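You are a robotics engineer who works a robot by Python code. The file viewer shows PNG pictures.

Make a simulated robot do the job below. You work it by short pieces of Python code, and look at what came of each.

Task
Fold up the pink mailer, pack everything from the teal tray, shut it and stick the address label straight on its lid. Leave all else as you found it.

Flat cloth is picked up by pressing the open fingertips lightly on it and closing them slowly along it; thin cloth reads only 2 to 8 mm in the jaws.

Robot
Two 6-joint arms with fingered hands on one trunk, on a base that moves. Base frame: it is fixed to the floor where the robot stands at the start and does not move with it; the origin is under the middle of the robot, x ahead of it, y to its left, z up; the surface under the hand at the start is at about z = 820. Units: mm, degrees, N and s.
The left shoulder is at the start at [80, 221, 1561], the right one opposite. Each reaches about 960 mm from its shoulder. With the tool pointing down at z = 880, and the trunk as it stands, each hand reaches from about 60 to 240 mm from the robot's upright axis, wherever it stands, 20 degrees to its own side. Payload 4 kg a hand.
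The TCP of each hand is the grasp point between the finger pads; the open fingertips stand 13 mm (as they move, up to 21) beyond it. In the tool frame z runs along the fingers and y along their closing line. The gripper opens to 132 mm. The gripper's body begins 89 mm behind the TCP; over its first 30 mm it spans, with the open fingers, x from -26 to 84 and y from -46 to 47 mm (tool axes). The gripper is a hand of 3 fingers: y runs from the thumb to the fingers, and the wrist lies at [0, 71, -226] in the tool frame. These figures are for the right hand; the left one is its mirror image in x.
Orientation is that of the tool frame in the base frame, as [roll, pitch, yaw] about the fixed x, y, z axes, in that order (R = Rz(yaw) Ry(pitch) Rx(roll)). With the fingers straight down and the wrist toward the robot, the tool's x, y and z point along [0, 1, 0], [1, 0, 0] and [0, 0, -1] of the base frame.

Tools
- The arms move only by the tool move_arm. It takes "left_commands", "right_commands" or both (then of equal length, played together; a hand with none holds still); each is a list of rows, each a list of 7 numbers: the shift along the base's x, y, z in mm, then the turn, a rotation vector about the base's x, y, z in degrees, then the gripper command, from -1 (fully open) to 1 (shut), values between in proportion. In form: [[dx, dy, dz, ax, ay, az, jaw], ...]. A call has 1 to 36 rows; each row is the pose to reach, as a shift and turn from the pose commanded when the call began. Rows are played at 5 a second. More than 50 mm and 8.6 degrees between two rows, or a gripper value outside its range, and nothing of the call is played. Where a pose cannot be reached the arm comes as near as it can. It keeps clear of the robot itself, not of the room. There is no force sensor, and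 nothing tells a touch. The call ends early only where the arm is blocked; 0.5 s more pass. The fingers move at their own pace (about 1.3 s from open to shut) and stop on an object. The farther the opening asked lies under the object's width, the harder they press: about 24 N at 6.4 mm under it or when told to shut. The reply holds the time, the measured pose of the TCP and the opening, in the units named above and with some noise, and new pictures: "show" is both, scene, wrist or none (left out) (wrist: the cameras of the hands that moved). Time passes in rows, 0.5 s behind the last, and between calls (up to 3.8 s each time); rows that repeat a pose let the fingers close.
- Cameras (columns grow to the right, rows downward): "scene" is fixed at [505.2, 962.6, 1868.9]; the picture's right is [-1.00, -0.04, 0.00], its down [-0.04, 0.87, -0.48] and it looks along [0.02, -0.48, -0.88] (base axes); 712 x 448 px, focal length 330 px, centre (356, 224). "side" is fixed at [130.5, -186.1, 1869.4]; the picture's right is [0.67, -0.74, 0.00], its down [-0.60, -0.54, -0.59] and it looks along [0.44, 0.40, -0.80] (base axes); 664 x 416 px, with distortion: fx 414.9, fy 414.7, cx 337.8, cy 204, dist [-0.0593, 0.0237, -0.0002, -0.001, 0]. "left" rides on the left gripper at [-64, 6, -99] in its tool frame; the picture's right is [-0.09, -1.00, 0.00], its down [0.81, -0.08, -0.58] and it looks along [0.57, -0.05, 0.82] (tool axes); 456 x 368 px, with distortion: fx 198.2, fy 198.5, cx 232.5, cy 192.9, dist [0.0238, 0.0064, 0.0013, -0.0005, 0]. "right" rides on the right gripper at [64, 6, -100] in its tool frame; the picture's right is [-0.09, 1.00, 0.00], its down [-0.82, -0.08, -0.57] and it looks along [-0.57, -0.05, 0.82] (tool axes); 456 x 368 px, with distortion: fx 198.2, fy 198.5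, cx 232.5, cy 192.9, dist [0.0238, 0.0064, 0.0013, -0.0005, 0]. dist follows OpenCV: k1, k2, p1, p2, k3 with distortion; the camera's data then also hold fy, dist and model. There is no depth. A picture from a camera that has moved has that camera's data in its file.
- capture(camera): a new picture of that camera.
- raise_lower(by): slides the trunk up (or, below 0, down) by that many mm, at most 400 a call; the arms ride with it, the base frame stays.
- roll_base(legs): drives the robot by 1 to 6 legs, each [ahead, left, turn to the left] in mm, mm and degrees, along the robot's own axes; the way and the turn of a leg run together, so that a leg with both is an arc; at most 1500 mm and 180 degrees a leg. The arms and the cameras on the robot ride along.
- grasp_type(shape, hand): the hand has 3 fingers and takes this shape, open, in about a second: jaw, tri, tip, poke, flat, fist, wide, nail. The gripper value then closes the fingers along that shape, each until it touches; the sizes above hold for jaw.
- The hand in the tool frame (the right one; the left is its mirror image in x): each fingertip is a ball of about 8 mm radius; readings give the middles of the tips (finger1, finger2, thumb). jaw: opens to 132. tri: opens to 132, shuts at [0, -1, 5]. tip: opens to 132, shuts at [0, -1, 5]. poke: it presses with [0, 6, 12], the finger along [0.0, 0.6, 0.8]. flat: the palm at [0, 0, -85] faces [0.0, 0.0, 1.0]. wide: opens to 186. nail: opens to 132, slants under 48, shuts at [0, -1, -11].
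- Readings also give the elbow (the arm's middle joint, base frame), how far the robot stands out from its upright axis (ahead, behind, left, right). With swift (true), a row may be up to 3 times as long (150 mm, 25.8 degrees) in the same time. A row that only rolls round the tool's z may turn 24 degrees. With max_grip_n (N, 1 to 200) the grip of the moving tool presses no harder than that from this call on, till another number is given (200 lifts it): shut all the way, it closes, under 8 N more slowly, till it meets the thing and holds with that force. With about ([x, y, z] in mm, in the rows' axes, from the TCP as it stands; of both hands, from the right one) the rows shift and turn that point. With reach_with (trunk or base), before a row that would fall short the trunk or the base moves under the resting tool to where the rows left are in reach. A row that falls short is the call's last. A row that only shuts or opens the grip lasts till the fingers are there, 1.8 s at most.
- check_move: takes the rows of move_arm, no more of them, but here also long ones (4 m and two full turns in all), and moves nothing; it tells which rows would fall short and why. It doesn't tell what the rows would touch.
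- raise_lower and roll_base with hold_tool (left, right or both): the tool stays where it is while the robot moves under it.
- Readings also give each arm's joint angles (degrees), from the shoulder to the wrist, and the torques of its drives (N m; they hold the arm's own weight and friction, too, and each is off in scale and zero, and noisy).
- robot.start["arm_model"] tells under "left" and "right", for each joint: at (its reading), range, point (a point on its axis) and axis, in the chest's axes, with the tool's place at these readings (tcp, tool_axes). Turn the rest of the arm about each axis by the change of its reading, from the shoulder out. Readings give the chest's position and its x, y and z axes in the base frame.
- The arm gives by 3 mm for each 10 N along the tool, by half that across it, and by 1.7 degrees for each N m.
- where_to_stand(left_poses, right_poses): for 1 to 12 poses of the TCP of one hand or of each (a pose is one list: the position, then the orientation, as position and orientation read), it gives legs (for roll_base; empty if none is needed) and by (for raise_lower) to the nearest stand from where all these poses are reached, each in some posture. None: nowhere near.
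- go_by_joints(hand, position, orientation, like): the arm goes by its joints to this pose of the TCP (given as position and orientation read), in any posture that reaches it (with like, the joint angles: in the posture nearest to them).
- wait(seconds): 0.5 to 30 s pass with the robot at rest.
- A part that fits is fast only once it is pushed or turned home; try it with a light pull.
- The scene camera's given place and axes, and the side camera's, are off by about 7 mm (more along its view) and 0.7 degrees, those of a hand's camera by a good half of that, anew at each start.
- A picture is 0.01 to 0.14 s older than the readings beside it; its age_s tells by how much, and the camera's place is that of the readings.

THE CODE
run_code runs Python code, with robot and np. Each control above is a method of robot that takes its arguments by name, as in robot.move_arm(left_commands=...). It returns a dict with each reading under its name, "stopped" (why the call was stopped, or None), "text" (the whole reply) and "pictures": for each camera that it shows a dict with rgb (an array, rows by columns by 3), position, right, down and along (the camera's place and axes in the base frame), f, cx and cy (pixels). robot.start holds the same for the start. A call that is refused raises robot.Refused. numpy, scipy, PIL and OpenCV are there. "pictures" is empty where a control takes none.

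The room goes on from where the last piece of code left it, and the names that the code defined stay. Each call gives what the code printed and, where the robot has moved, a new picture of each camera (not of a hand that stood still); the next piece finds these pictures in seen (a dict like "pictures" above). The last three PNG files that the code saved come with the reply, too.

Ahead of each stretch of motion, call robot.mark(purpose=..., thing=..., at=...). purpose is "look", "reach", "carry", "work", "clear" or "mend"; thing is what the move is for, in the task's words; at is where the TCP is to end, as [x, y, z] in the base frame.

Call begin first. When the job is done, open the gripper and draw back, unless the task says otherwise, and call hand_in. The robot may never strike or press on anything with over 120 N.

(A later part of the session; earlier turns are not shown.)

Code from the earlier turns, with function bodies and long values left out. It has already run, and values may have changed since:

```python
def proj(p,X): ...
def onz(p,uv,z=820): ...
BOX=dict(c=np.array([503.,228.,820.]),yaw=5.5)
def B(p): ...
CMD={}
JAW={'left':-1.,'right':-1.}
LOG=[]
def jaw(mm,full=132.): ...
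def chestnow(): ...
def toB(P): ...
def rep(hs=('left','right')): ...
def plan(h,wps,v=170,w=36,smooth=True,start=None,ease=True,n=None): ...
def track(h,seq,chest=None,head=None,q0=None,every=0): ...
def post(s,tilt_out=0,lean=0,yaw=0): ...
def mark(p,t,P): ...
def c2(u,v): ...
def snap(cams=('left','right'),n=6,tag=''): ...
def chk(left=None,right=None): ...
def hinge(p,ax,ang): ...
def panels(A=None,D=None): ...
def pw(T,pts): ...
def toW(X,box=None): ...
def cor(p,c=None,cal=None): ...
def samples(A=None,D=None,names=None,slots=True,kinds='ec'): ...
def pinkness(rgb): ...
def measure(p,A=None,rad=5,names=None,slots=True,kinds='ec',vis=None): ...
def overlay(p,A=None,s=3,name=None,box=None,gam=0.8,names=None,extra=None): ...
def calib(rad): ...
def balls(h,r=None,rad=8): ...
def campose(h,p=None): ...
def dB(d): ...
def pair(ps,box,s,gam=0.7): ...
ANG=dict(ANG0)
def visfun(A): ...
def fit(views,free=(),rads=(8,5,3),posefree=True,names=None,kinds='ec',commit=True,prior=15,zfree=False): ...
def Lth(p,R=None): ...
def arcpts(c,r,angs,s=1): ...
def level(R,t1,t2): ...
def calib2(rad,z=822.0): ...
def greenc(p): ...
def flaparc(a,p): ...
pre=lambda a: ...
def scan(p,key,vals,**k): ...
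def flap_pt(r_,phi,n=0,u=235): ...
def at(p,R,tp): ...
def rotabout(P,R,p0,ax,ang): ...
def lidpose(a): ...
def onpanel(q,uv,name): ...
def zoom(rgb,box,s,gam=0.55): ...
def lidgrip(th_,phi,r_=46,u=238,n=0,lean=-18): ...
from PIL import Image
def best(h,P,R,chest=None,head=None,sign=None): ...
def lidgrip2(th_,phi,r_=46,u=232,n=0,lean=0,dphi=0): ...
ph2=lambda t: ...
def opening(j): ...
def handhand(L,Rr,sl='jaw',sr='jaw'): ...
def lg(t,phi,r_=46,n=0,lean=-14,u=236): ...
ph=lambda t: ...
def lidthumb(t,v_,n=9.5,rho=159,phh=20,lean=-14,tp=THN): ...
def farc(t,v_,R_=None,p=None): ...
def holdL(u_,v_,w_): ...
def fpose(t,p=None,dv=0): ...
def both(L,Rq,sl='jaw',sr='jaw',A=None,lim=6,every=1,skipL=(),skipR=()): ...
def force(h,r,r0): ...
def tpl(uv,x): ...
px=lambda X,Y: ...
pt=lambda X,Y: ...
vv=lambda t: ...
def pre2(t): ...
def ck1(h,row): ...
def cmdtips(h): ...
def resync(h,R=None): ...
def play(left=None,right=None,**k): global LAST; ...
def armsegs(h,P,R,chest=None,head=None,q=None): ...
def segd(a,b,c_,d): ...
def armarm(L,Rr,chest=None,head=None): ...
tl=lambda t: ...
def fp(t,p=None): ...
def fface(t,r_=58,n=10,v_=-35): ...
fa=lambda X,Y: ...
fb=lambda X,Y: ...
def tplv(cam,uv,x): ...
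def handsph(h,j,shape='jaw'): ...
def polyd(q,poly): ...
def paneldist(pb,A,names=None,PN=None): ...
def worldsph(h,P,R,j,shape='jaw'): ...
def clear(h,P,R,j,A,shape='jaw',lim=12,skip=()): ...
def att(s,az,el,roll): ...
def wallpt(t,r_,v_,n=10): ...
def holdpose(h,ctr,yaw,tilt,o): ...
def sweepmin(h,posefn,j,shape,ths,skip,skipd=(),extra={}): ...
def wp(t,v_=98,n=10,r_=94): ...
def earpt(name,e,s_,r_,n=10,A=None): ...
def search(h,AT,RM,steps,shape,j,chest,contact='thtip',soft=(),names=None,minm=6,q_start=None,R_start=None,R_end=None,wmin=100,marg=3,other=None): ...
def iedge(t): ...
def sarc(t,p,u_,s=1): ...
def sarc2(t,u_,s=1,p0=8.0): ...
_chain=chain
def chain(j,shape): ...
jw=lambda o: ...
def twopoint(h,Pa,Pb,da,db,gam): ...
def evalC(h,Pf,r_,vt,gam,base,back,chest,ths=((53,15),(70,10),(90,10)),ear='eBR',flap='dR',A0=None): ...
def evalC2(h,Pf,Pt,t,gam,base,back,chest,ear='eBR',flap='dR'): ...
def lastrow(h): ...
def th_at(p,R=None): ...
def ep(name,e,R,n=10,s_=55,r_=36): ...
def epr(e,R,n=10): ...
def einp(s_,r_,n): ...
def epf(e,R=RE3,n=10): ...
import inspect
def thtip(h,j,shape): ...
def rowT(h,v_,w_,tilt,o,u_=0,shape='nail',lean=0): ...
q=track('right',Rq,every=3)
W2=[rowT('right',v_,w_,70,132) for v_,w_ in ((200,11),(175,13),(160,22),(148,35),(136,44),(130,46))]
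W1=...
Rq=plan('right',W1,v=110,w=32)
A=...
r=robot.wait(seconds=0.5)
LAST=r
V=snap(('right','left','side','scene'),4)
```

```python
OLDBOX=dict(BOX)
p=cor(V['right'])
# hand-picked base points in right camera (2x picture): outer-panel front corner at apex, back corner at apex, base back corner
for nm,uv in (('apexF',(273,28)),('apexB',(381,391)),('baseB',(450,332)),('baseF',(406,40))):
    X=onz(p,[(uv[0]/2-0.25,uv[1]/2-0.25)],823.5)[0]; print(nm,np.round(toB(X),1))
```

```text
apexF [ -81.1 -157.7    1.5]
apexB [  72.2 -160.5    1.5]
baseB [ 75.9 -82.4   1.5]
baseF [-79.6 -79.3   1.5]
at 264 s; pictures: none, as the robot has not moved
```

```python
BOX['c']=B([-3,37,0]); BOX['yaw']-=1.1
ANG.update(sR=4,iR=4)
fit([V['right'],V['left'],V['side'],V['scene']],free=('F','Bk','eFR','eBR','eFL','eBL','sR','iR','oR','sL','iL','dL'),rads=(8,5,3))
overlay(V['right'],ANG,2,'a.png'); overlay(V['left'],ANG,2,'b.png'); overlay(V['scene'],ANG,5,'c.png',box=(270,110,450,300))
rep()
for h in ('left','right'): print(h,toB(CMD[h][0]),np.round(toB(cmdtips(h)[2]),1))
```

```text
fit n [256, 69, 300, 313] med 0.29 c [508.26 257.05 822.  ] yaw 13.07 {'F': 68.3, 'Bk': 50.2, 'eFR': 67.9, 'eBR': 71.6, 'eFL': 67.6, 'eBL': 64.5, 'sR': 6.3, 'iR': 3.7, 'oR': -0.1, 'sL': 25.6, 'iL': 30.2, 'dL': 53.9}
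t 263.8 stopped None chest [48.9, 199.9, 1541.9]
left tcpB [ 3.9 56.2 14. ] err [ 4.3 -2.4 16. ] [-0.  -0.3  0.3] open 131.1 nail
   tips tool [[-12.4, 74.5, 4.9], [11.6, 73.5, 5.6], [-0.1, -73.1, 5.2]] 
   tips box [[-6.5, -18.6, 9.7], [17.4, -17.0, 9.1], [1.8, 129.3, 8.2]]
   q [-29.7, 13.9, 0.0, 61.2, -30.6, -100.3, -50.0] tau [-0.65, 8.76, -1.26, 4.39, -0.09, 0.16, -0.16]
right tcpB [  12.6 -241.2   87.7] err [ 1.5  0.1 -3. ] [ 3.6  1.  -0.1] open 131.8 nail
   tips tool [[12.0, 73.5, 5.7], [-11.7, 73.6, 5.6], [-0.1, -75.7, 3.8]] 
   tips box [[1.5, -200.9, 149.6], [25.2, -200.9, 149.4], [11.8, -274.2, 19.5]]
   q [20.4, 18.9, 0.0, 57.4, 18.4, -87.3, -120.3] tau [-0.23, 15.51, 0.4, 6.39, 0.25, -0.25, 0.05]
left [-0.42 58.67 -2.  ] [  0.2 130.3   4. ]
right [  11.1  -241.21   90.72] [  10.2 -273.4   20. ]
at 264 s; pictures: scene, side, a.png, b.png, c.png
```

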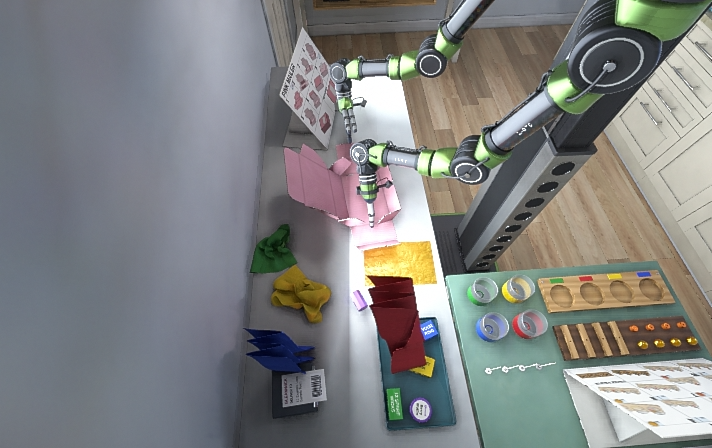

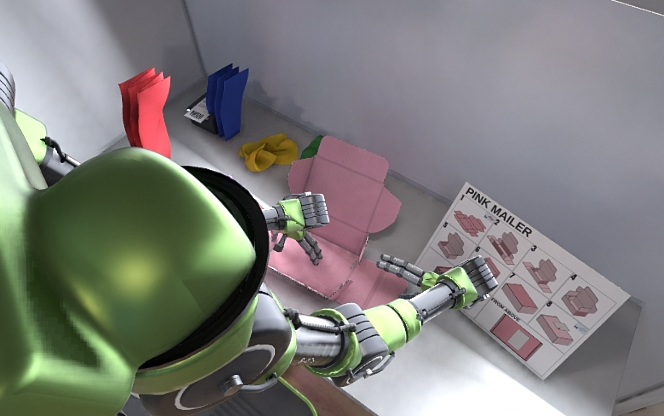

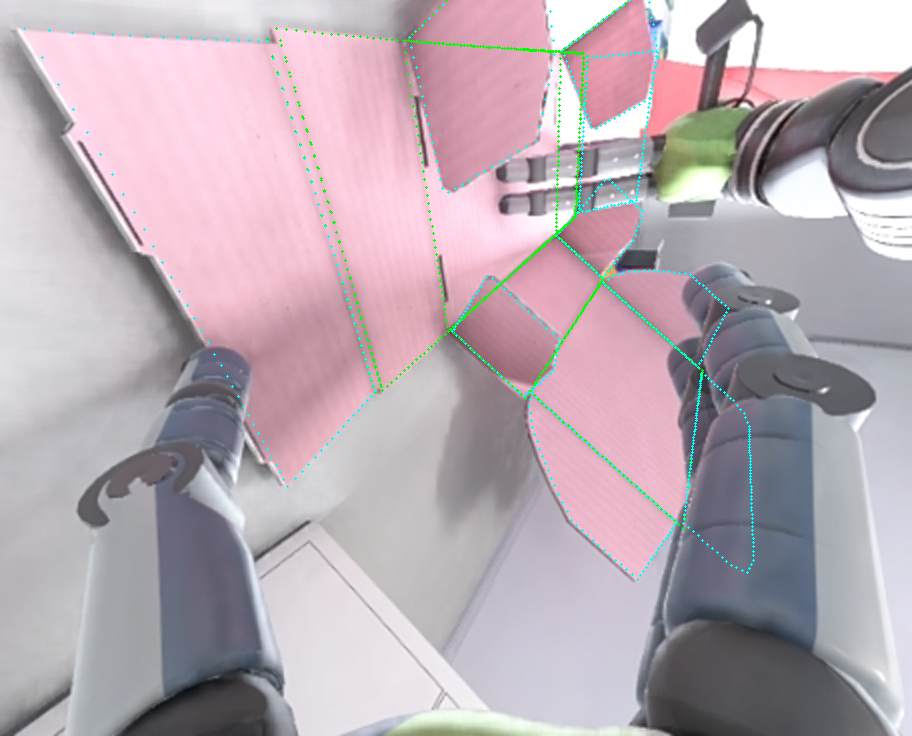

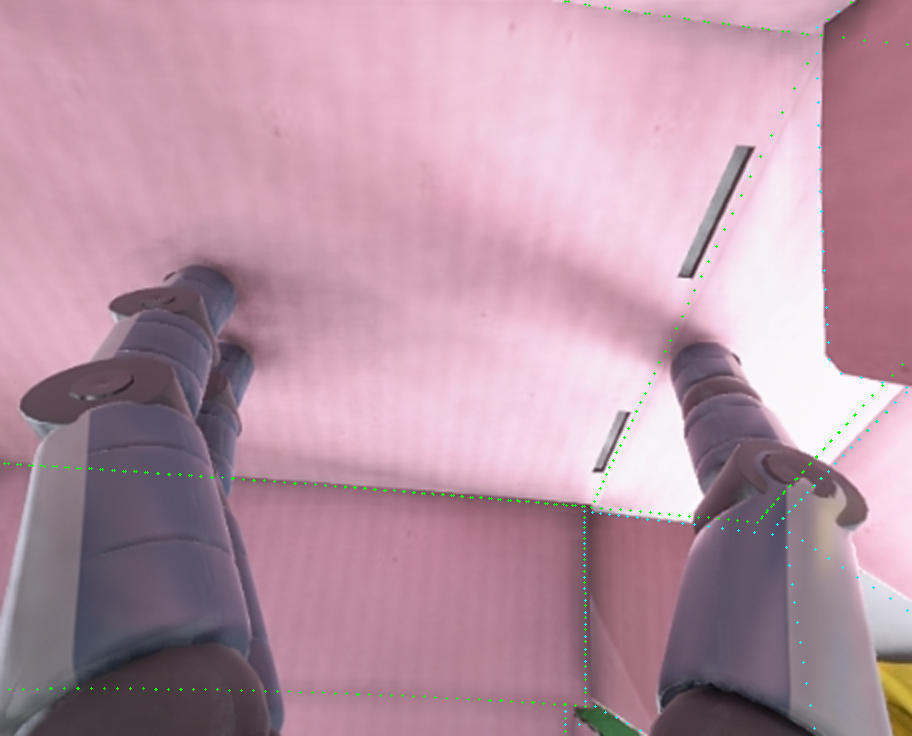

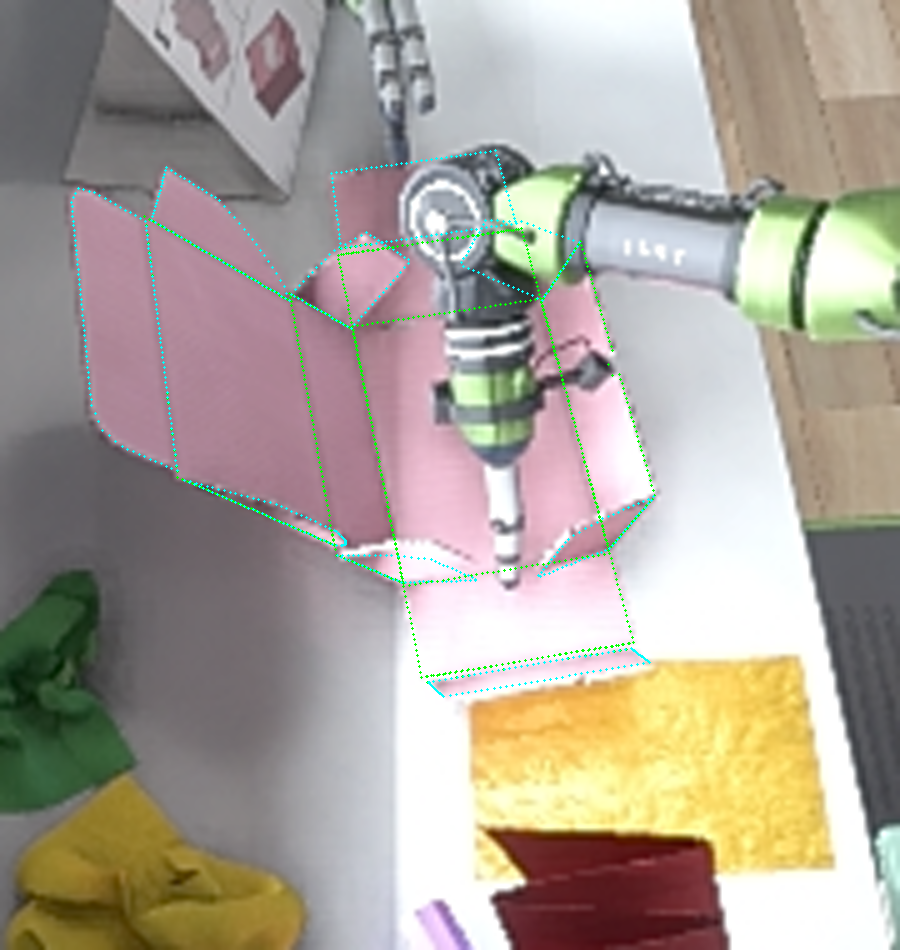

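```python
resync('left'); resync('right')
print(toB(CMD['left'][0]), toB(CMD['right'][0]), JAW)
RW=post(-1,70,0,90)
PL=CMD['left'][0].copy(); PL[2]=822+4.0
L=plan('left',[(PL,None,None)],v=20)
Rq=plan('right',[rowT('right',285,22,62,132,8),rowT('right',296,18,66,132,4),rowT('right',294,11.5,70,132,0)],v=60)
print(len(L),len(Rq)); both(L,Rq,'nail','nail',lim=6,skipL=('base','table','oL'))
track('right',Rq)
if chk(L,Rq):
    mark('mend','pink mailer: right inner wall',Rq[-1][0])
    play(L,Rq); rep()
    V=snap(('right','left'),4)
    Image.fromarray(zoom(V['right']['rgb'],(0,0,456,368),2,0.9)).save('a.png')
```

```text
[ 2.43 57.5  11.02] [  11.16 -239.93   88.54] {'left': -1.0, 'right': -1.0}
2 5
hand-hand min (154, 'wrist', 'f1tip') row 0 of 5
  right 0 thtip/iR:1
  right 4 thtip/table:4 th2/table:6
right 5 rows, margin 25.7 max step 6.4 end [  26.   27.   39.   25.  -84. -131.]
check: ok
t 266.3 stopped None chest [48.0, 199.7, 1541.9]
left tcpB [ 4. 56. 11.] err [ 1.6 -1.5  7. ] [ 0.  -0.1 -0. ] open 129.5 nail
   tips tool [[-12.4, 74.5, 4.9], [11.6, 73.5, 5.6], [0.2, -74.6, 2.5]] 
   tips box [[-6.4, -18.8, 6.7], [17.6, -17.2, 6.1], [2.2, 130.6, 7.9]]
   q [-29.7, 14.3, 0.0, 60.1, -30.5, -99.7, -49.6] tau [-0.2, 3.36, -1.39, 0.27, 0.47, 1.01, 0.0]
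right tcpB [  -0.7 -272.5   83.2] err [-0.7 -0.4 -0.1] [ 0.1  0.1 -0.2] open 132.0 nail
   tips tool [[12.0, 73.5, 5.7], [-11.7, 73.6, 5.6], [-0.4, -74.4, 3.5]] 
   tips box [[-12.5, -242.1, 150.4], [11.2, -242.3, 150.5], [-0.5, -294.6, 12.1]]
   q [26.9, 26.1, 0.0, 40.2, 24.5, -84.9, -130.3] tau [-0.22, 17.18, 0.46, 5.68, 0.31, -0.59, 0.08]
at 266 s; pictures: scene, right, side, a.png
```

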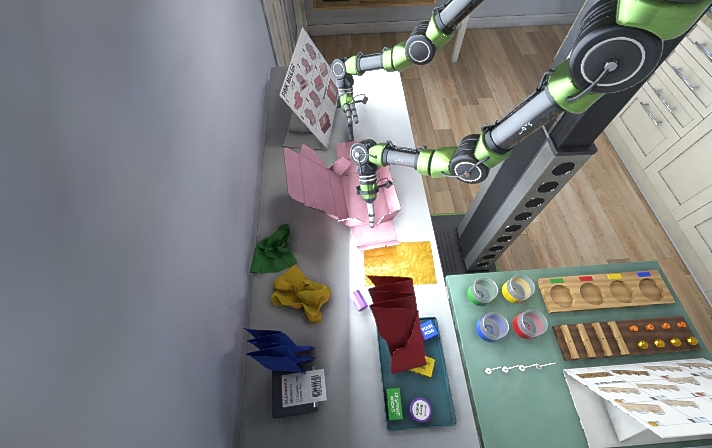

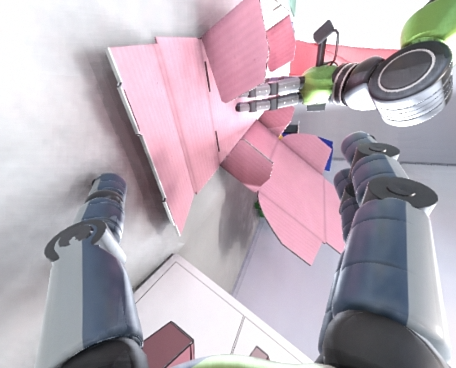

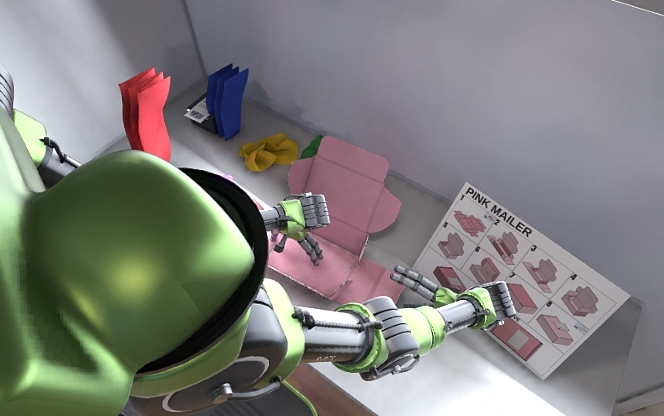

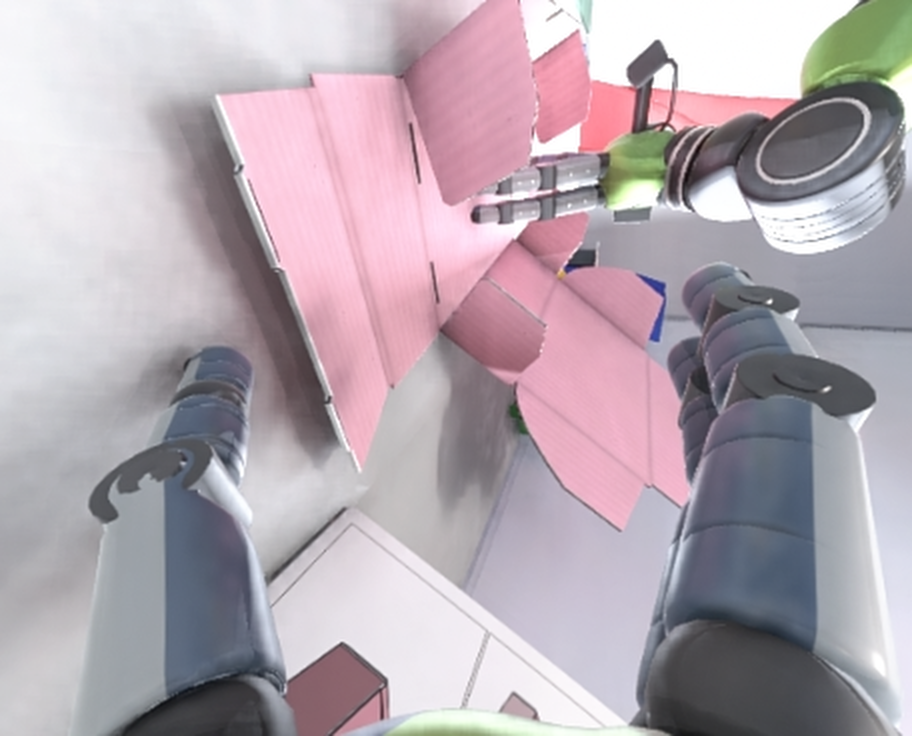

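```python
V.update(snap(('side','scene'),3))
p=cor(V['right'])
for psi in (20,25,30,35):
    e=iedge(psi); print(psi,np.round(e),np.round(proj(p,[B([-69.7,-e[0],e[1]+1.5]),B([69.7,-e[0],e[1]+1.5])])*2))
ANG.update(sR=14,iR=14)
fit([V['right'],V['left'],V['side'],V['scene']],free=('F','Bk','eFR','eBR','sR','iR','oR'),rads=(8,5,3))
overlay(V['right'],ANG,2,'a.png')
```

```text
20 [268.  26.] [[221.  91.]
 [362. 471.]]
25 [265.  32.] [[247.  89.]
 [376. 470.]]
30 [262.  37.] [[273.  86.]
 [391. 467.]]
35 [259.  43.] [[300.  83.]
 [405. 464.]]
fit n [322, 69, 292, 320] med 0.27 c [508.24 257.39 822.  ] yaw 13.14 {'F': 67.9, 'Bk': 50.2, 'eFR': 68.6, 'eBR': 77.2, 'sR': 13.0, 'iR': 5.9, 'oR': -0.3}
at 266 s; pictures: a.png
```

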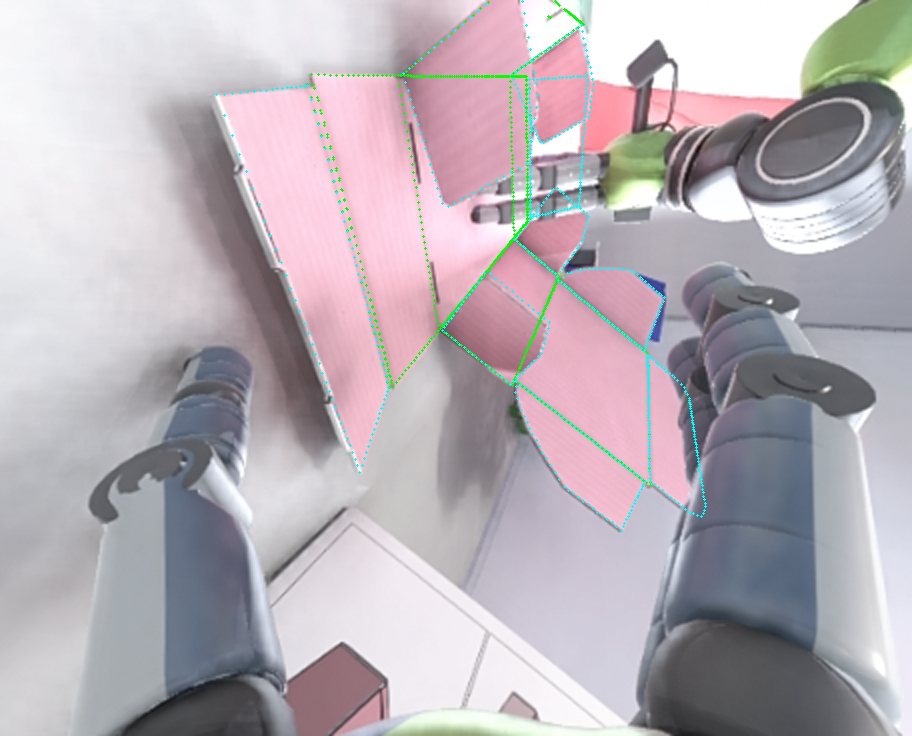

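```python
W=[rowT('right',262,11.5,70,132),rowT('right',250,22,70,132),rowT('right',240,42,70,132),rowT('right',208,57,70,132)]
Rq=plan('right',W,v=80)
track('right',Rq); print([handhand(lastrow('left'),r,'nail','nail')[0] for r in Rq])
if chk(right=Rq):
    mark('work','pink mailer: right side wall',Rq[-1][0])
    play(right=Rq); rep(('right',))
    V=snap(('right','left'),4)
    overlay(V['right'],{**ANG,'oR':27,'sR':22,'iR':16},2,'a.png')
```

```text
right 8 rows, margin 21.4 max step 6.0 end [  17.   14.   67.   27.  -94. -116.]
[180, 166, 153, 139, 129, 117, 101, 92]
check: ok
t 268.5 stopped None chest [47.6, 199.6, 1542.0]
right tcpB [  -0.9 -188.1  129.1] err [-0.9 -2.   0.3] [-0.3 -0.1 -0.2] open 131.9 nail
   tips tool [[12.0, 73.5, 5.7], [-11.7, 73.6, 5.6], [0.1, -76.2, 5.1]] 
   tips box [[-12.8, -157.2, 196.1], [10.9, -157.4, 196.2], [-1.1, -209.8, 55.9]]
   q [17.8, 13.0, 0.0, 68.3, 26.6, -94.3, -116.1] tau [-0.89, 13.07, 0.53, 6.11, 0.88, -0.67, 0.03]
at 268 s; pictures: scene, right, side, a.png
```

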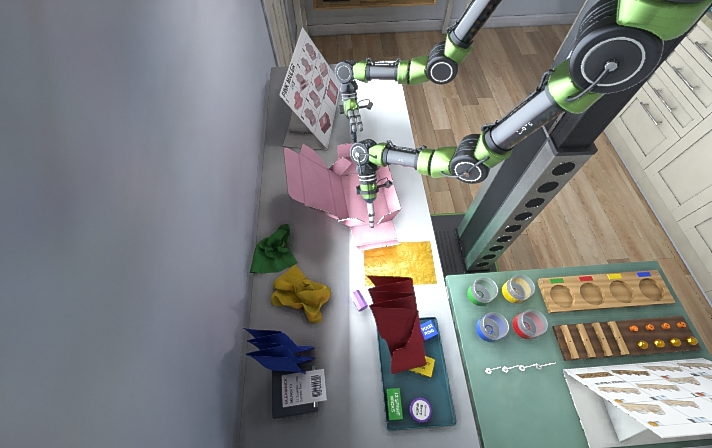

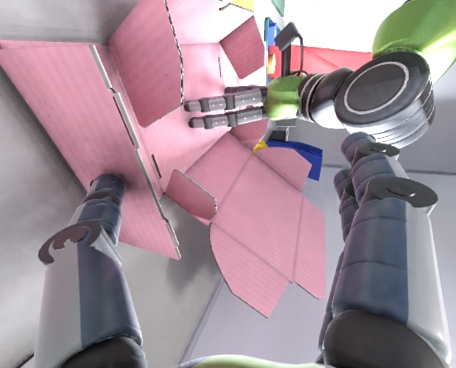

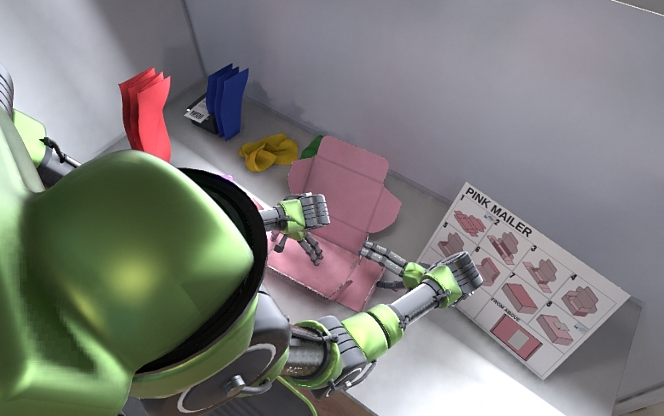

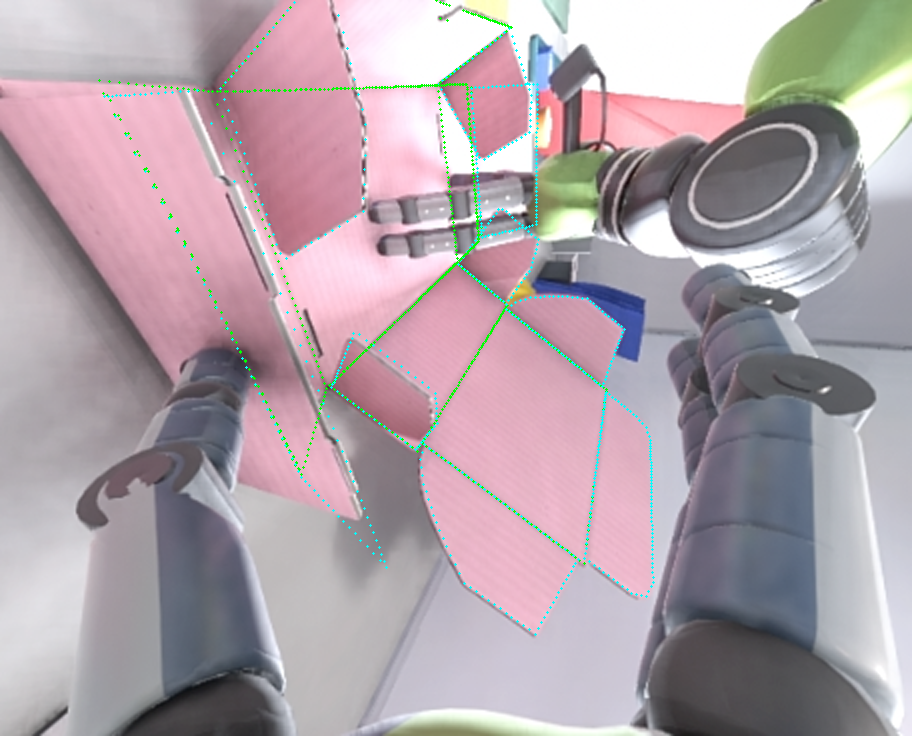

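```python
V.update(snap(('side','scene'),3))
p=cor(V['right'])
def sidept(o,s_,i_,s=-1):
    A={**ANG,'o'+'LR'[s<0]:o,'s'+'LR'[s<0]:s_,'i'+'LR'[s<0]:i_}; PN=panels(A); To,po,_=PN['o'+'LR'[s<0]]; Ti,pi,_=PN['i'+'LR'[s<0]]
    return toW(pw(To,np.array(po)[[1,2]])),toW(pw(Ti,np.array(pi)[[1,2]]))
for o in (0,3,6,10):
  for psi in (70,80,90):
    a_,b_=sidept(o,psi/2,psi/2); print(o,psi,np.round(proj(p,a_)*2).ravel(),np.round(proj(p,b_)*2).ravel())
```

```text
0 70 [-19.  90. 236. 472.] [ 42. 106. 308. 552.]
0 80 [-19.  90. 236. 472.] [128. 103. 335. 527.]
0 90 [-19.  90. 236. 472.] [190. 101. 355. 502.]
3 70 [-10.  89. 242. 474.] [ 87. 104. 326. 547.]
3 80 [-10.  89. 242. 474.] [164. 101. 350. 521.]
3 90 [-10.  89. 242. 474.] [219.  99. 368. 497.]
6 70 [  1.  88. 249. 475.] [130. 101. 343. 541.]
6 80 [  1.  88. 249. 475.] [198.  98. 365. 515.]
6 90 [  1.  88. 249. 475.] [246.  97. 381. 491.]
10 70 [ 17.  86. 258. 476.] [184.  97. 365. 532.]
10 80 [ 17.  86. 258. 476.] [241.  95. 384. 506.]
10 90 [ 17.  86. 258. 476.] [280.  94. 397. 483.]
at 268 s; pictures: none, as the robot has not moved
```

```python
ANG.update(oR=4,sR=41,iR=41)
fit([V['right'],V['left'],V['side'],V['scene']],free=('sR','iR','oR'),rads=(6,4,3))
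dv=lambda a:np.array([np.cos(np.radians(a)),np.sin(np.radians(a))])
def outpt(th,r_,n=0): return np.array([120,1.5])+r_*dv(th)+n*dv(th-90)
def innpt(th,ph,r_,n=0): return outpt(th,74.5)+6*dv((th+ph)/2)+r_*dv(ph)+n*dv(ph-90)
def sideA(th,ph,s=-1,A=None):
    k='L' if s>0 else 'R'; return {**(A or ANG),'o'+k:th,'s'+k:(ph-th)/2,'i'+k:(ph-th)/2}
def rowP(h,th,ph,r_,j=1,u_=0):
    s=1 if h=='left' else -1; p=innpt(th,ph,r_,1); return (*at([u_,s*p[0],p[1]],post(s,90-ph,0,90),[0,-0.5,4.5]),j)
print(innpt(ANG['oR'],ANG['oR']+ANG['sR']+ANG['iR'],46,10))
W=[rowT('right',210,55,55,90,shape='jaw'),rowT('right',211,53,40,52,shape='jaw'),rowT('right',213,51,24,28,shape='jaw'),rowT('right',215,50,10,12,shape='jaw')]
Rq=plan('right',W,w=38)
for i,r in enumerate(Rq): print(i,round(opening(r[2])),clear('right',*r,sideA(3,83),'jaw',10),armarm(lastrow('left'),r),handhand(lastrow('left'),r,'nail','jaw'))
q=track('right',Rq,every=3)
ARC=[rowP('right',th,ph,42) for th,ph in ((3,80),(10,80),(20,80),(32,80),(44,80),(56,79),(68,78),(78,77),(86,76),(89,76))]
for r,th in zip(ARC,(3,10,20,32,44,56,68,78,86,89)): print(th,np.round(toB(r[0])),clear('right',*r,sideA(th,78),'jaw',10,skip=('iR',)),armarm(lastrow('left'),r),handhand(lastrow('left'),r,'nail','jaw'))
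track('right',ARC,q0=q,every=3)
```

```text
fit n [352, 68, 278, 316] med 0.32 c [508.01 256.55 822.  ] yaw 13.23 {'sR': 13.4, 'iR': 65.4, 'oR': 6.8}
[211.6   59.79]
0 122 thtip/iR:-6 th2/iR:-2 281 (93, 'wrist', 'f2tip')
1 102 thtip/iR:-5 th2/iR:-0 274 (100, 'wrist', 'f2tip')
2 82 thtip/iR:-4 th2/iR:0 266 (114, 'wrist', 'f2tip')
3 63 thtip/iR:-3 th2/iR:1 260 (127, 'wrist', 'f21')
4 47 thtip/iR:-2 th2/iR:1 252 (131, 'wrist', 'f21')
5 35 thtip/iR:-1 th2/iR:2 238 (133, 'wrist', 'f21')
6 25 thtip/iR:-0 th2/iR:2 212 (115, 'wrist', 'wrist')
7 16 thtip/iR:1 th2/iR:3 185 (88, 'wrist', 'wrist')
8 12 thtip/iR:1 th2/iR:3 f1tip/iR:10 f2tip/iR:10 171 (74, 'wrist', 'wrist')
right 0 [  16.   13.   69.   24.  -93. -115.] m 22
right 3 [   7.    8.   78.    4.  -87. -105.] m 28
right 6 [ -3.   6.  81. -19. -86. -93.] m 29
right 8 [ -9.   6.  80. -30. -87. -87.] m 28
right 9 rows, margin 22.5 max step 7.7 end [ -9.   6.  80. -30. -87. -87.]
3 [  -0. -207.   55.]  176 (80, 'wrist', 'wrist')
10 [  -0. -206.   64.]  179 (82, 'wrist', 'wrist')
20 [  -0. -202.   77.]  181 (84, 'wrist', 'wrist')
32 [  -0. -195.   92.]  181 (85, 'wrist', 'wrist')
44 [   0. -185.  104.]  180 (84, 'wrist', 'wrist')
56 [  -0. -173.  114.]  181 (85, 'wrist', 'wrist')
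68 [  -0. -160.  122.]  172 (75, 'wrist', 'f20')
78 [  -0. -148.  125.]  162 (64, 'wrist', 'f20')
86 [   0. -138.  127.]  154 (55, 'wrist', 'f20')
89 [  -0. -134.  127.]  150 (51, 'wrist', 'f20')
right 0 [ -8.   6.  80. -30. -87. -88.] m 28
right 3 [-10.   5.  87. -30. -93. -89.] m 22
right 6 [-13.   5.  92. -28. -99. -88.] m 16
right 9 [ -16.    6.   92.  -26. -101.  -86.] m 14
right 10 rows, margin 14.1 max step 2.6 end [ -16.    6.   92.  -26. -101.  -86.]
at 268 s; pictures: none, as the robot has not moved
```

```python
ANG.update(oR=6,sR=40,iR=40)
W=[rowT('right',210,55,55,90,shape='jaw'),rowT('right',211,54,40,52,shape='jaw'),rowT('right',213,53,24,28,shape='jaw'),rowP('right',6,80,42,jaw(12))]
mark('reach','pink mailer: right inner wall',W[-1][0])
LAST=robot.grasp_type(shape='jaw',hand='right'); LOG.append(LAST)
Rq=plan('right',W,w=38)+[rowP('right',6,80,42,1)]
if chk(right=Rq):
    play(right=Rq); rep()
    V=snap(('right','left'),4); PINCH0=LAST
    overlay(V['right'],sideA(6,80),2,'a.png')
```

```text
check: ok
t 277.1 stopped None chest [45.5, 199.0, 1541.9]
left tcpB [ 4.8 56.2 11.2] err [ 1.8 -1.7  7.2] [-0.  -0.2  0.1] open 130.9 nail
   tips tool [[-12.4, 74.5, 4.9], [11.6, 73.5, 5.6], [0.9, -75.5, 4.4]] 
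   tips box [[-5.7, -18.6, 7.0], [18.3, -17.0, 6.5], [3.8, 131.7, 6.0]]
   q [-29.7, 14.5, 0.0, 59.9, -30.5, -99.7, -49.5] tau [-0.23, 2.92, -1.38, 0.19, 0.49, 1.0, -0.01]
right tcpB [  -0.7 -209.1   58.3] err [-0.7 -2.1 -0.8] [-0.1 -0.2 -0.1] open 18.8 jaw
   tips tool [[11.9, -8.5, 1.5], [-12.3, -8.8, 1.1], [-0.8, -35.0, 4.3]] 
   tips box [[-12.6, -217.2, 55.3], [11.6, -217.6, 55.7], [0.1, -242.9, 48.0]]
   q [-7.8, 5.0, 0.0, 82.0, -30.2, -87.4, -87.9] tau [-0.66, 12.15, 0.38, 7.52, -0.28, -0.09, -0.02]
at 278 s; pictures: scene, right, side, a.png
```

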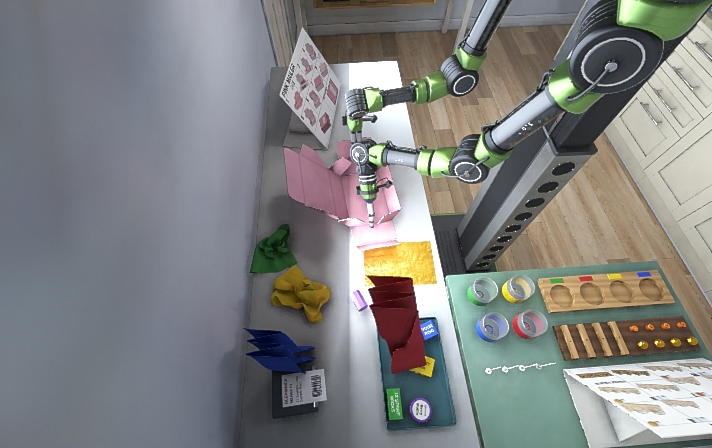

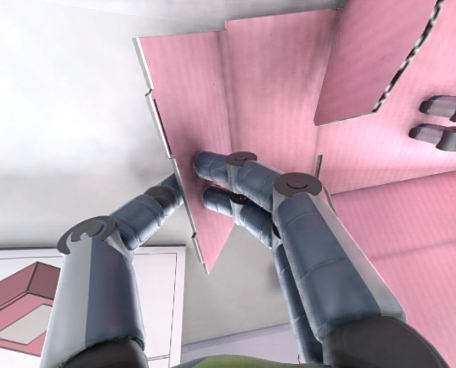

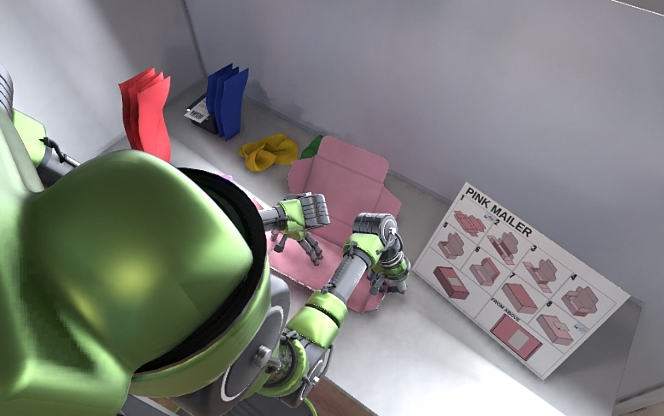

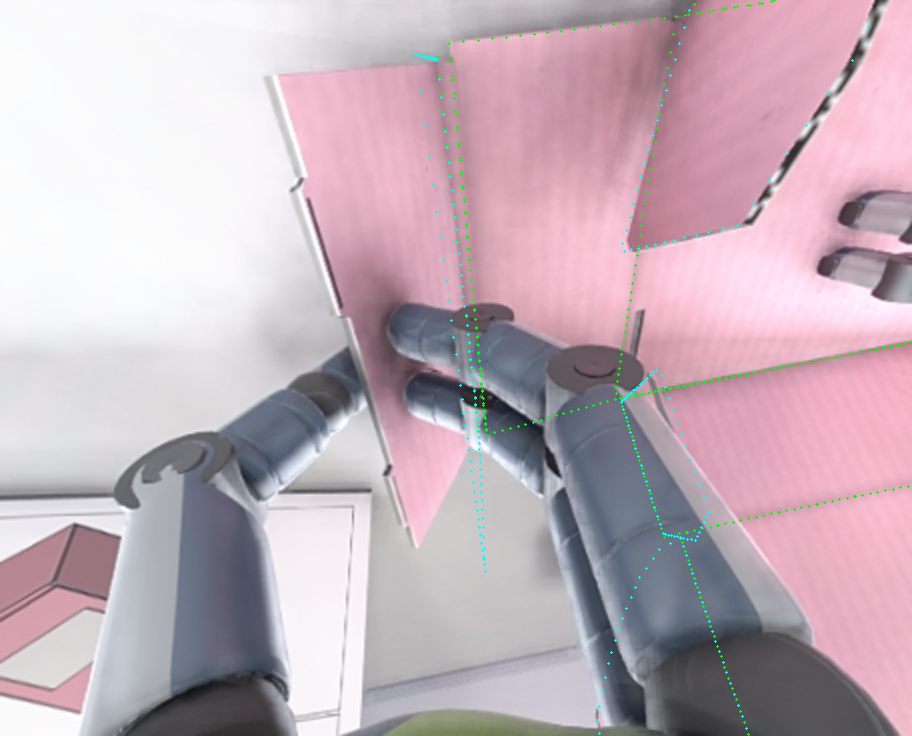

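```python
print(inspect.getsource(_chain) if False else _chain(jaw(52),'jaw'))
def rowP(h,th,ph,r_,j=1,u_=0,tp=(0,-0.5,4.5)):
    s=1 if h=='left' else -1; p=innpt(th,ph,r_,1); return (*at([u_,s*p[0],p[1]],post(s,90-ph,0,90),tp),j)
Rq=plan('right',[rowP('right',7,79,42,1,tp=(0,-21,3))],v=50)
Rq+=[Rq[-1]]
print(armarm(lastrow('left'),Rq[-1]))
if chk(right=Rq):
    mark('reach','pink mailer: right inner wall',Rq[-1][0])
    play(right=Rq); rep(('right',)); print(force('right',LAST,PINCH0))
    V=snap(('right','left'),4)
    overlay(V['right'],sideA(7,79),2,'a.png')
```

```text
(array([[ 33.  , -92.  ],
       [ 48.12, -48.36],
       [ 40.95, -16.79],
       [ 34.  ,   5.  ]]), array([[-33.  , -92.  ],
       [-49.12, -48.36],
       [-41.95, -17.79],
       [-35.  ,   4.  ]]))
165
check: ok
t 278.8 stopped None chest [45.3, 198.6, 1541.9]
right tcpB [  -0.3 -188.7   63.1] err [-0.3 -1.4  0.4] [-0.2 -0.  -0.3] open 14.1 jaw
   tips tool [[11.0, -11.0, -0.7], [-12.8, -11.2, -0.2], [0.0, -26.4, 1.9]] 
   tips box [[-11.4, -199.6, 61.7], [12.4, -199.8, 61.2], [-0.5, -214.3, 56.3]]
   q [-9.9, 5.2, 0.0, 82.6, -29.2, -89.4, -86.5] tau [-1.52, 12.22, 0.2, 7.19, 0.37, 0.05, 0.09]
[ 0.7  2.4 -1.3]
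at 279 s; pictures: scene, right, side, a.png
```

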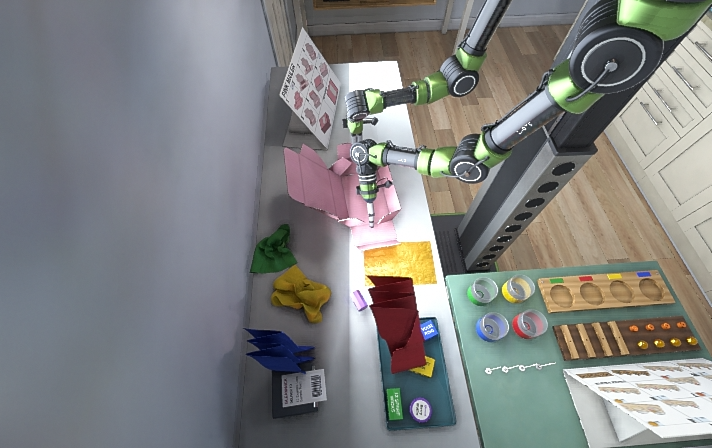

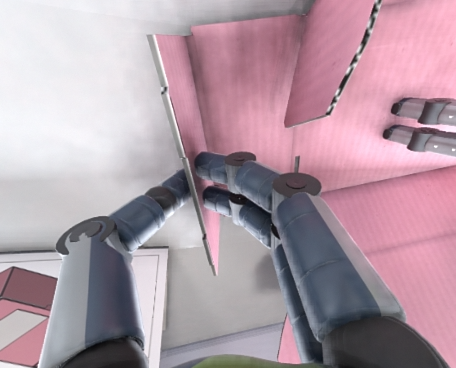

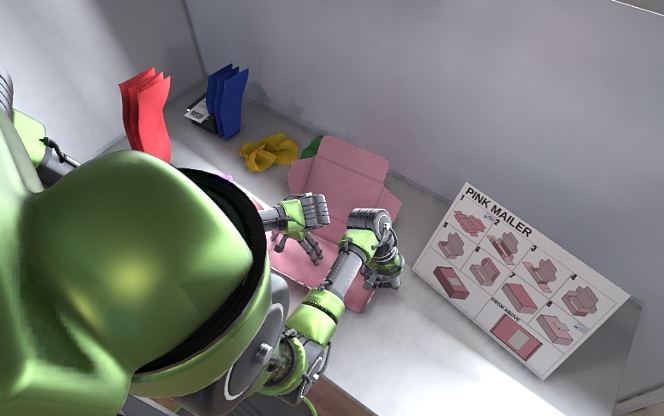

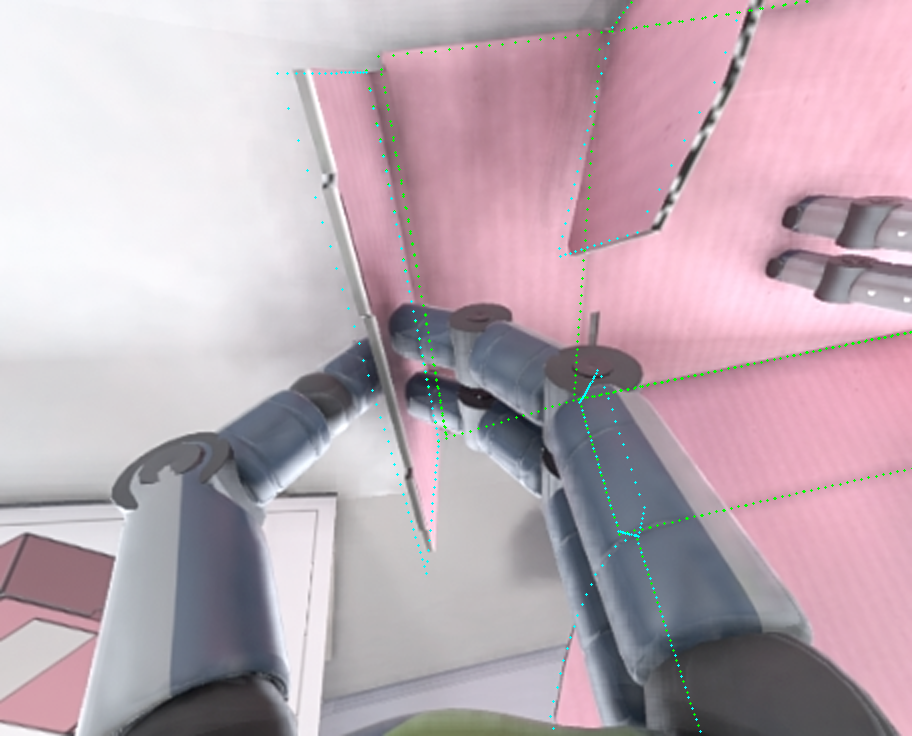

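```python
TP=(0,-18.8,0.8)
p=innpt(7,79,47,1); print(p, toB(CMD['right'][0]+CMD['right'][1]@TP))
ARC=[rowP('right',th,ph,46,1,tp=TP) for th,ph in ((10,79),(17,79),(26,79),(36,79),(46,78),(56,78),(66,77),(75,76),(83,75),(88,74),(90,74))]
track('right',ARC); print([(armarm(lastrow('left'),r),handhand(lastrow('left'),r,'nail','jaw')[0]) for r in ARC[::2]])
if chk(right=ARC):
    mark('work','pink mailer: right side wall',ARC[-1][0])
    play(right=ARC); rep(); print(force('right',LAST,PINCH0))
    V=snap(('right','left','side','scene'),4)
    overlay(V['right'],sideA(85,80),2,'a.png'); overlay(V['scene'],sideA(85,80),5,'c.png',box=(270,110,450,300))
```

```text
[208.28  60.62] [   0.   -205.59   58.29]
right 11 rows, margin 13.1 max step 2.1 end [ -17.    6.   92.  -24. -102.  -85.]
[(168, 72), (172, 76), (176, 80), (159, 62), (143, 43), (136, 36)]
check: ok
t 281.2 stopped None chest [45.2, 198.9, 1542.0]
left tcpB [ 4.3 56.2 11.4] err [ 1.3 -1.8  7.4] [ 0.1 -0.2  0.1] open 132.1 nail
   tips tool [[-12.4, 74.5, 4.9], [11.6, 73.5, 5.6], [0.9, -75.5, 4.4]] 
   tips box [[-6.2, -18.7, 6.9], [17.8, -17.0, 6.4], [3.3, 131.6, 6.5]]
   q [-29.7, 14.6, 0.0, 59.8, -30.6, -99.8, -49.5] tau [-1.13, 3.34, -1.47, -0.47, 0.69, 1.04, -0.03]
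right tcpB [  -1.3 -119.1  133.5] err [-1.3 -2.5  1.7] [-0.4 -0.3 -0.4] open 14.1 jaw
   tips tool [[12.5, -10.4, 0.7], [-12.2, -10.2, 1.5], [0.0, -26.4, 1.9]] 
   tips box [[-13.9, -128.9, 130.0], [10.8, -128.6, 129.4], [-1.5, -144.0, 124.6]]
   q [-17.0, 5.3, 0.0, 94.2, -24.8, -102.6, -85.0] tau [-1.84, 11.99, 0.32, 6.64, 0.49, 0.14, 0.16]
[ 1.1  3.3 -3. ]
at 281 s; pictures: scene, right, side, a.png, c.png
```

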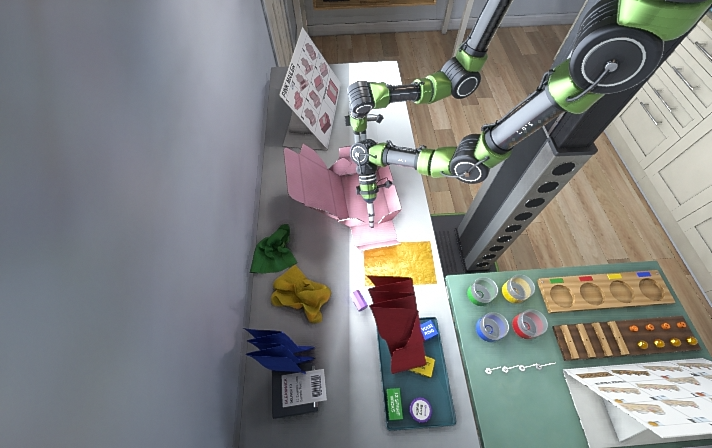

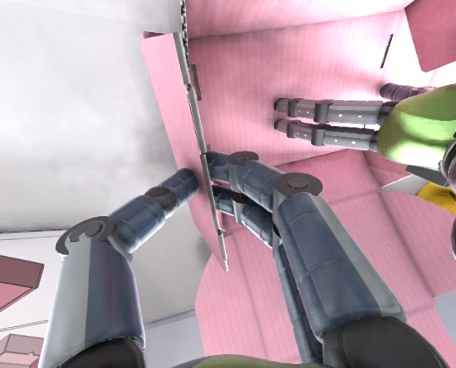

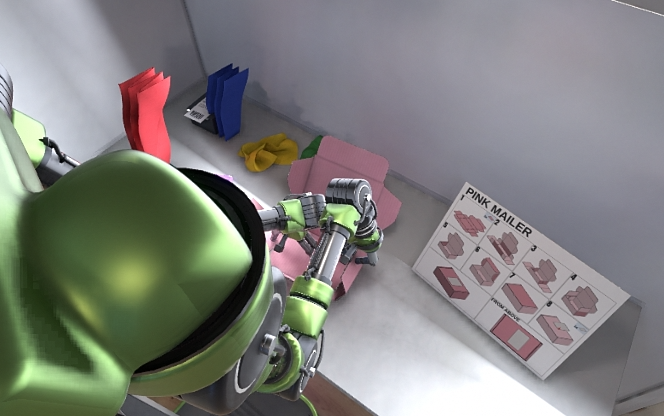

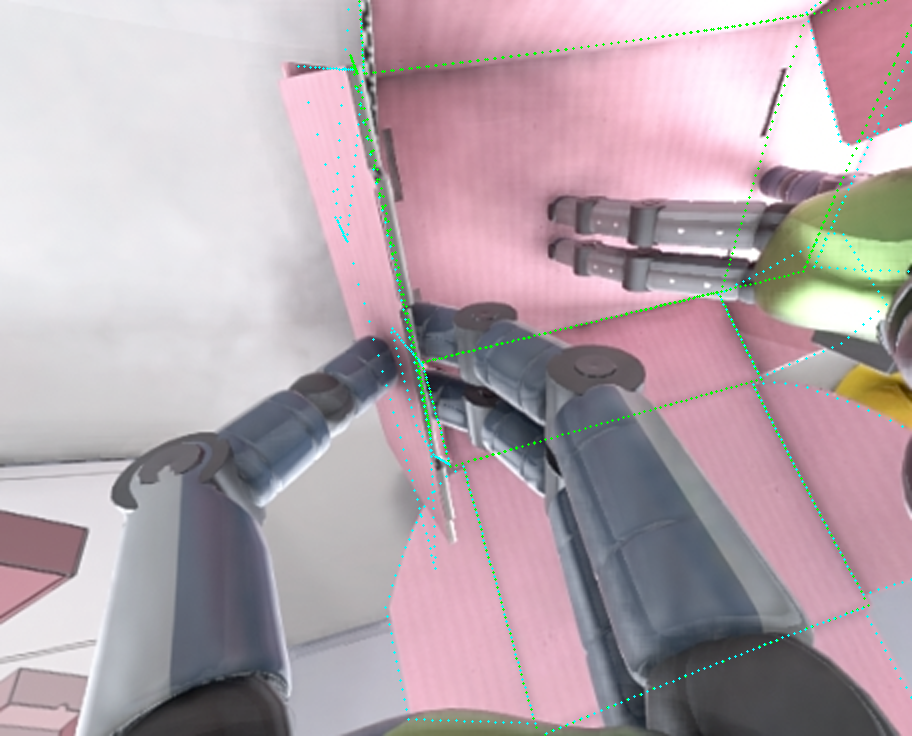

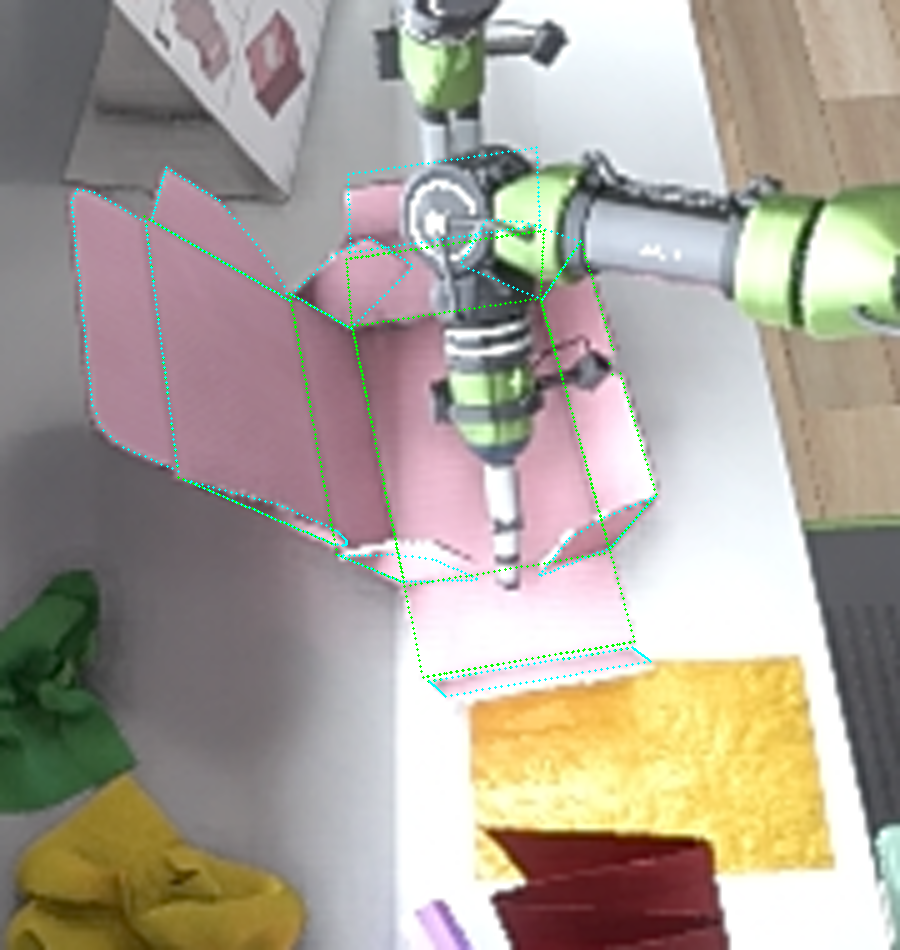

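```python
ANG.update(oR=70,sR=15,iR=15)
fit([V['right'],V['left'],V['side'],V['scene']],free=('sR','iR','oR','eFR','eBR'),rads=(8,5,3))
def rowG(h,v_,w_,tilt,j,tp,u_=0):
    s=1 if h=='left' else -1; return (*at([u_,s*v_,w_],post(s,tilt,0,90),tp),j)
Rq=[rowG('right',v_,w_,t_,1,TP) for v_,w_,t_ in ((127,127.5,16),(120,127.5,16),(117,127.5,16),(124,127.5,16),(140,126,18),(158,121,20))]
Rq2=plan('right',[rowT('right',172,122,22,30,shape='jaw'),rowT('right',200,146,28,44,shape='jaw'),rowT('right',245,146,40,44,shape='jaw')],v=110,start=Rq[-1])
track('right',Rq+Rq2); print([(armarm(lastrow('left'),r),handhand(lastrow('left'),r,'nail','jaw')[0]) for r in Rq+Rq2])
if chk(right=Rq+Rq2):
    mark('work','pink mailer: right side wall',Rq[2][0])
    play(right=Rq[:3]); V1=snap(('right','scene'),2)
    mark('clear','pink mailer: right side wall',Rq2[-1][0])
    play(right=Rq[3:]+Rq2); rep()
    V=snap(('right','left','side','scene'),4)
    overlay(V1['right'],sideA(84,102),2,'b.png'); overlay(V['right'],sideA(38,52),2,'a.png')
```

```text
fit n [233, 78, 174, 311] med 0.36 c [508.95 258.26 822.  ] yaw 13.24 {'sR': 19.4, 'iR': 18.4, 'oR': 65.8, 'eFR': 68.6, 'eBR': 80.3}
right 13 rows, margin 12.0 max step 5.2 end [  10.    9.   92.   -0. -101. -108.]
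[(127, 27), (121, 20), (118, 17), (124, 24), (144, 42), (166, 63), (169, 63), (179, 63), (195, 70), (216, 83), (240, 102), (268, 123), (283, 135)]
check: ok
t 284.8 stopped None chest [46.2, 199.4, 1541.9]
left tcpB [ 3.1 54.4 11.3] err [ 1.4 -2.1  7.3] [ 0.2 -0.3  0.1] open 131.5 nail
   tips tool [[-12.4, 74.5, 4.9], [11.6, 73.5, 5.6], [0.9, -75.5, 4.4]] 
   tips box [[-7.4, -20.4, 6.8], [16.6, -18.8, 6.3], [2.1, 129.8, 6.4]]
   q [-29.7, 14.5, 0.0, 59.9, -30.6, -99.8, -49.4] tau [-0.89, 3.18, -1.46, -0.35, 0.63, 0.77, -0.09]
right tcpB [   0.4 -226.2  170.9] err [ 0.4 -2.4  1.9] [-0.1 -0.4 -0.3] open 44.0 jaw
   tips tool [[11.6, 30.7, 5.0], [-11.7, 29.8, 5.2], [-0.3, -31.4, 4.2]] 
   tips box [[-11.1, -199.3, 186.6], [12.2, -200.0, 186.1], [0.8, -247.6, 147.6]]
   q [10.8, 8.2, 0.0, 93.9, 0.0, -101.7, -108.1] tau [-1.5, 12.78, 0.38, 7.19, -0.03, -0.07, 0.12]
at 285 s; pictures: scene, right, side, b.png, a.png
```

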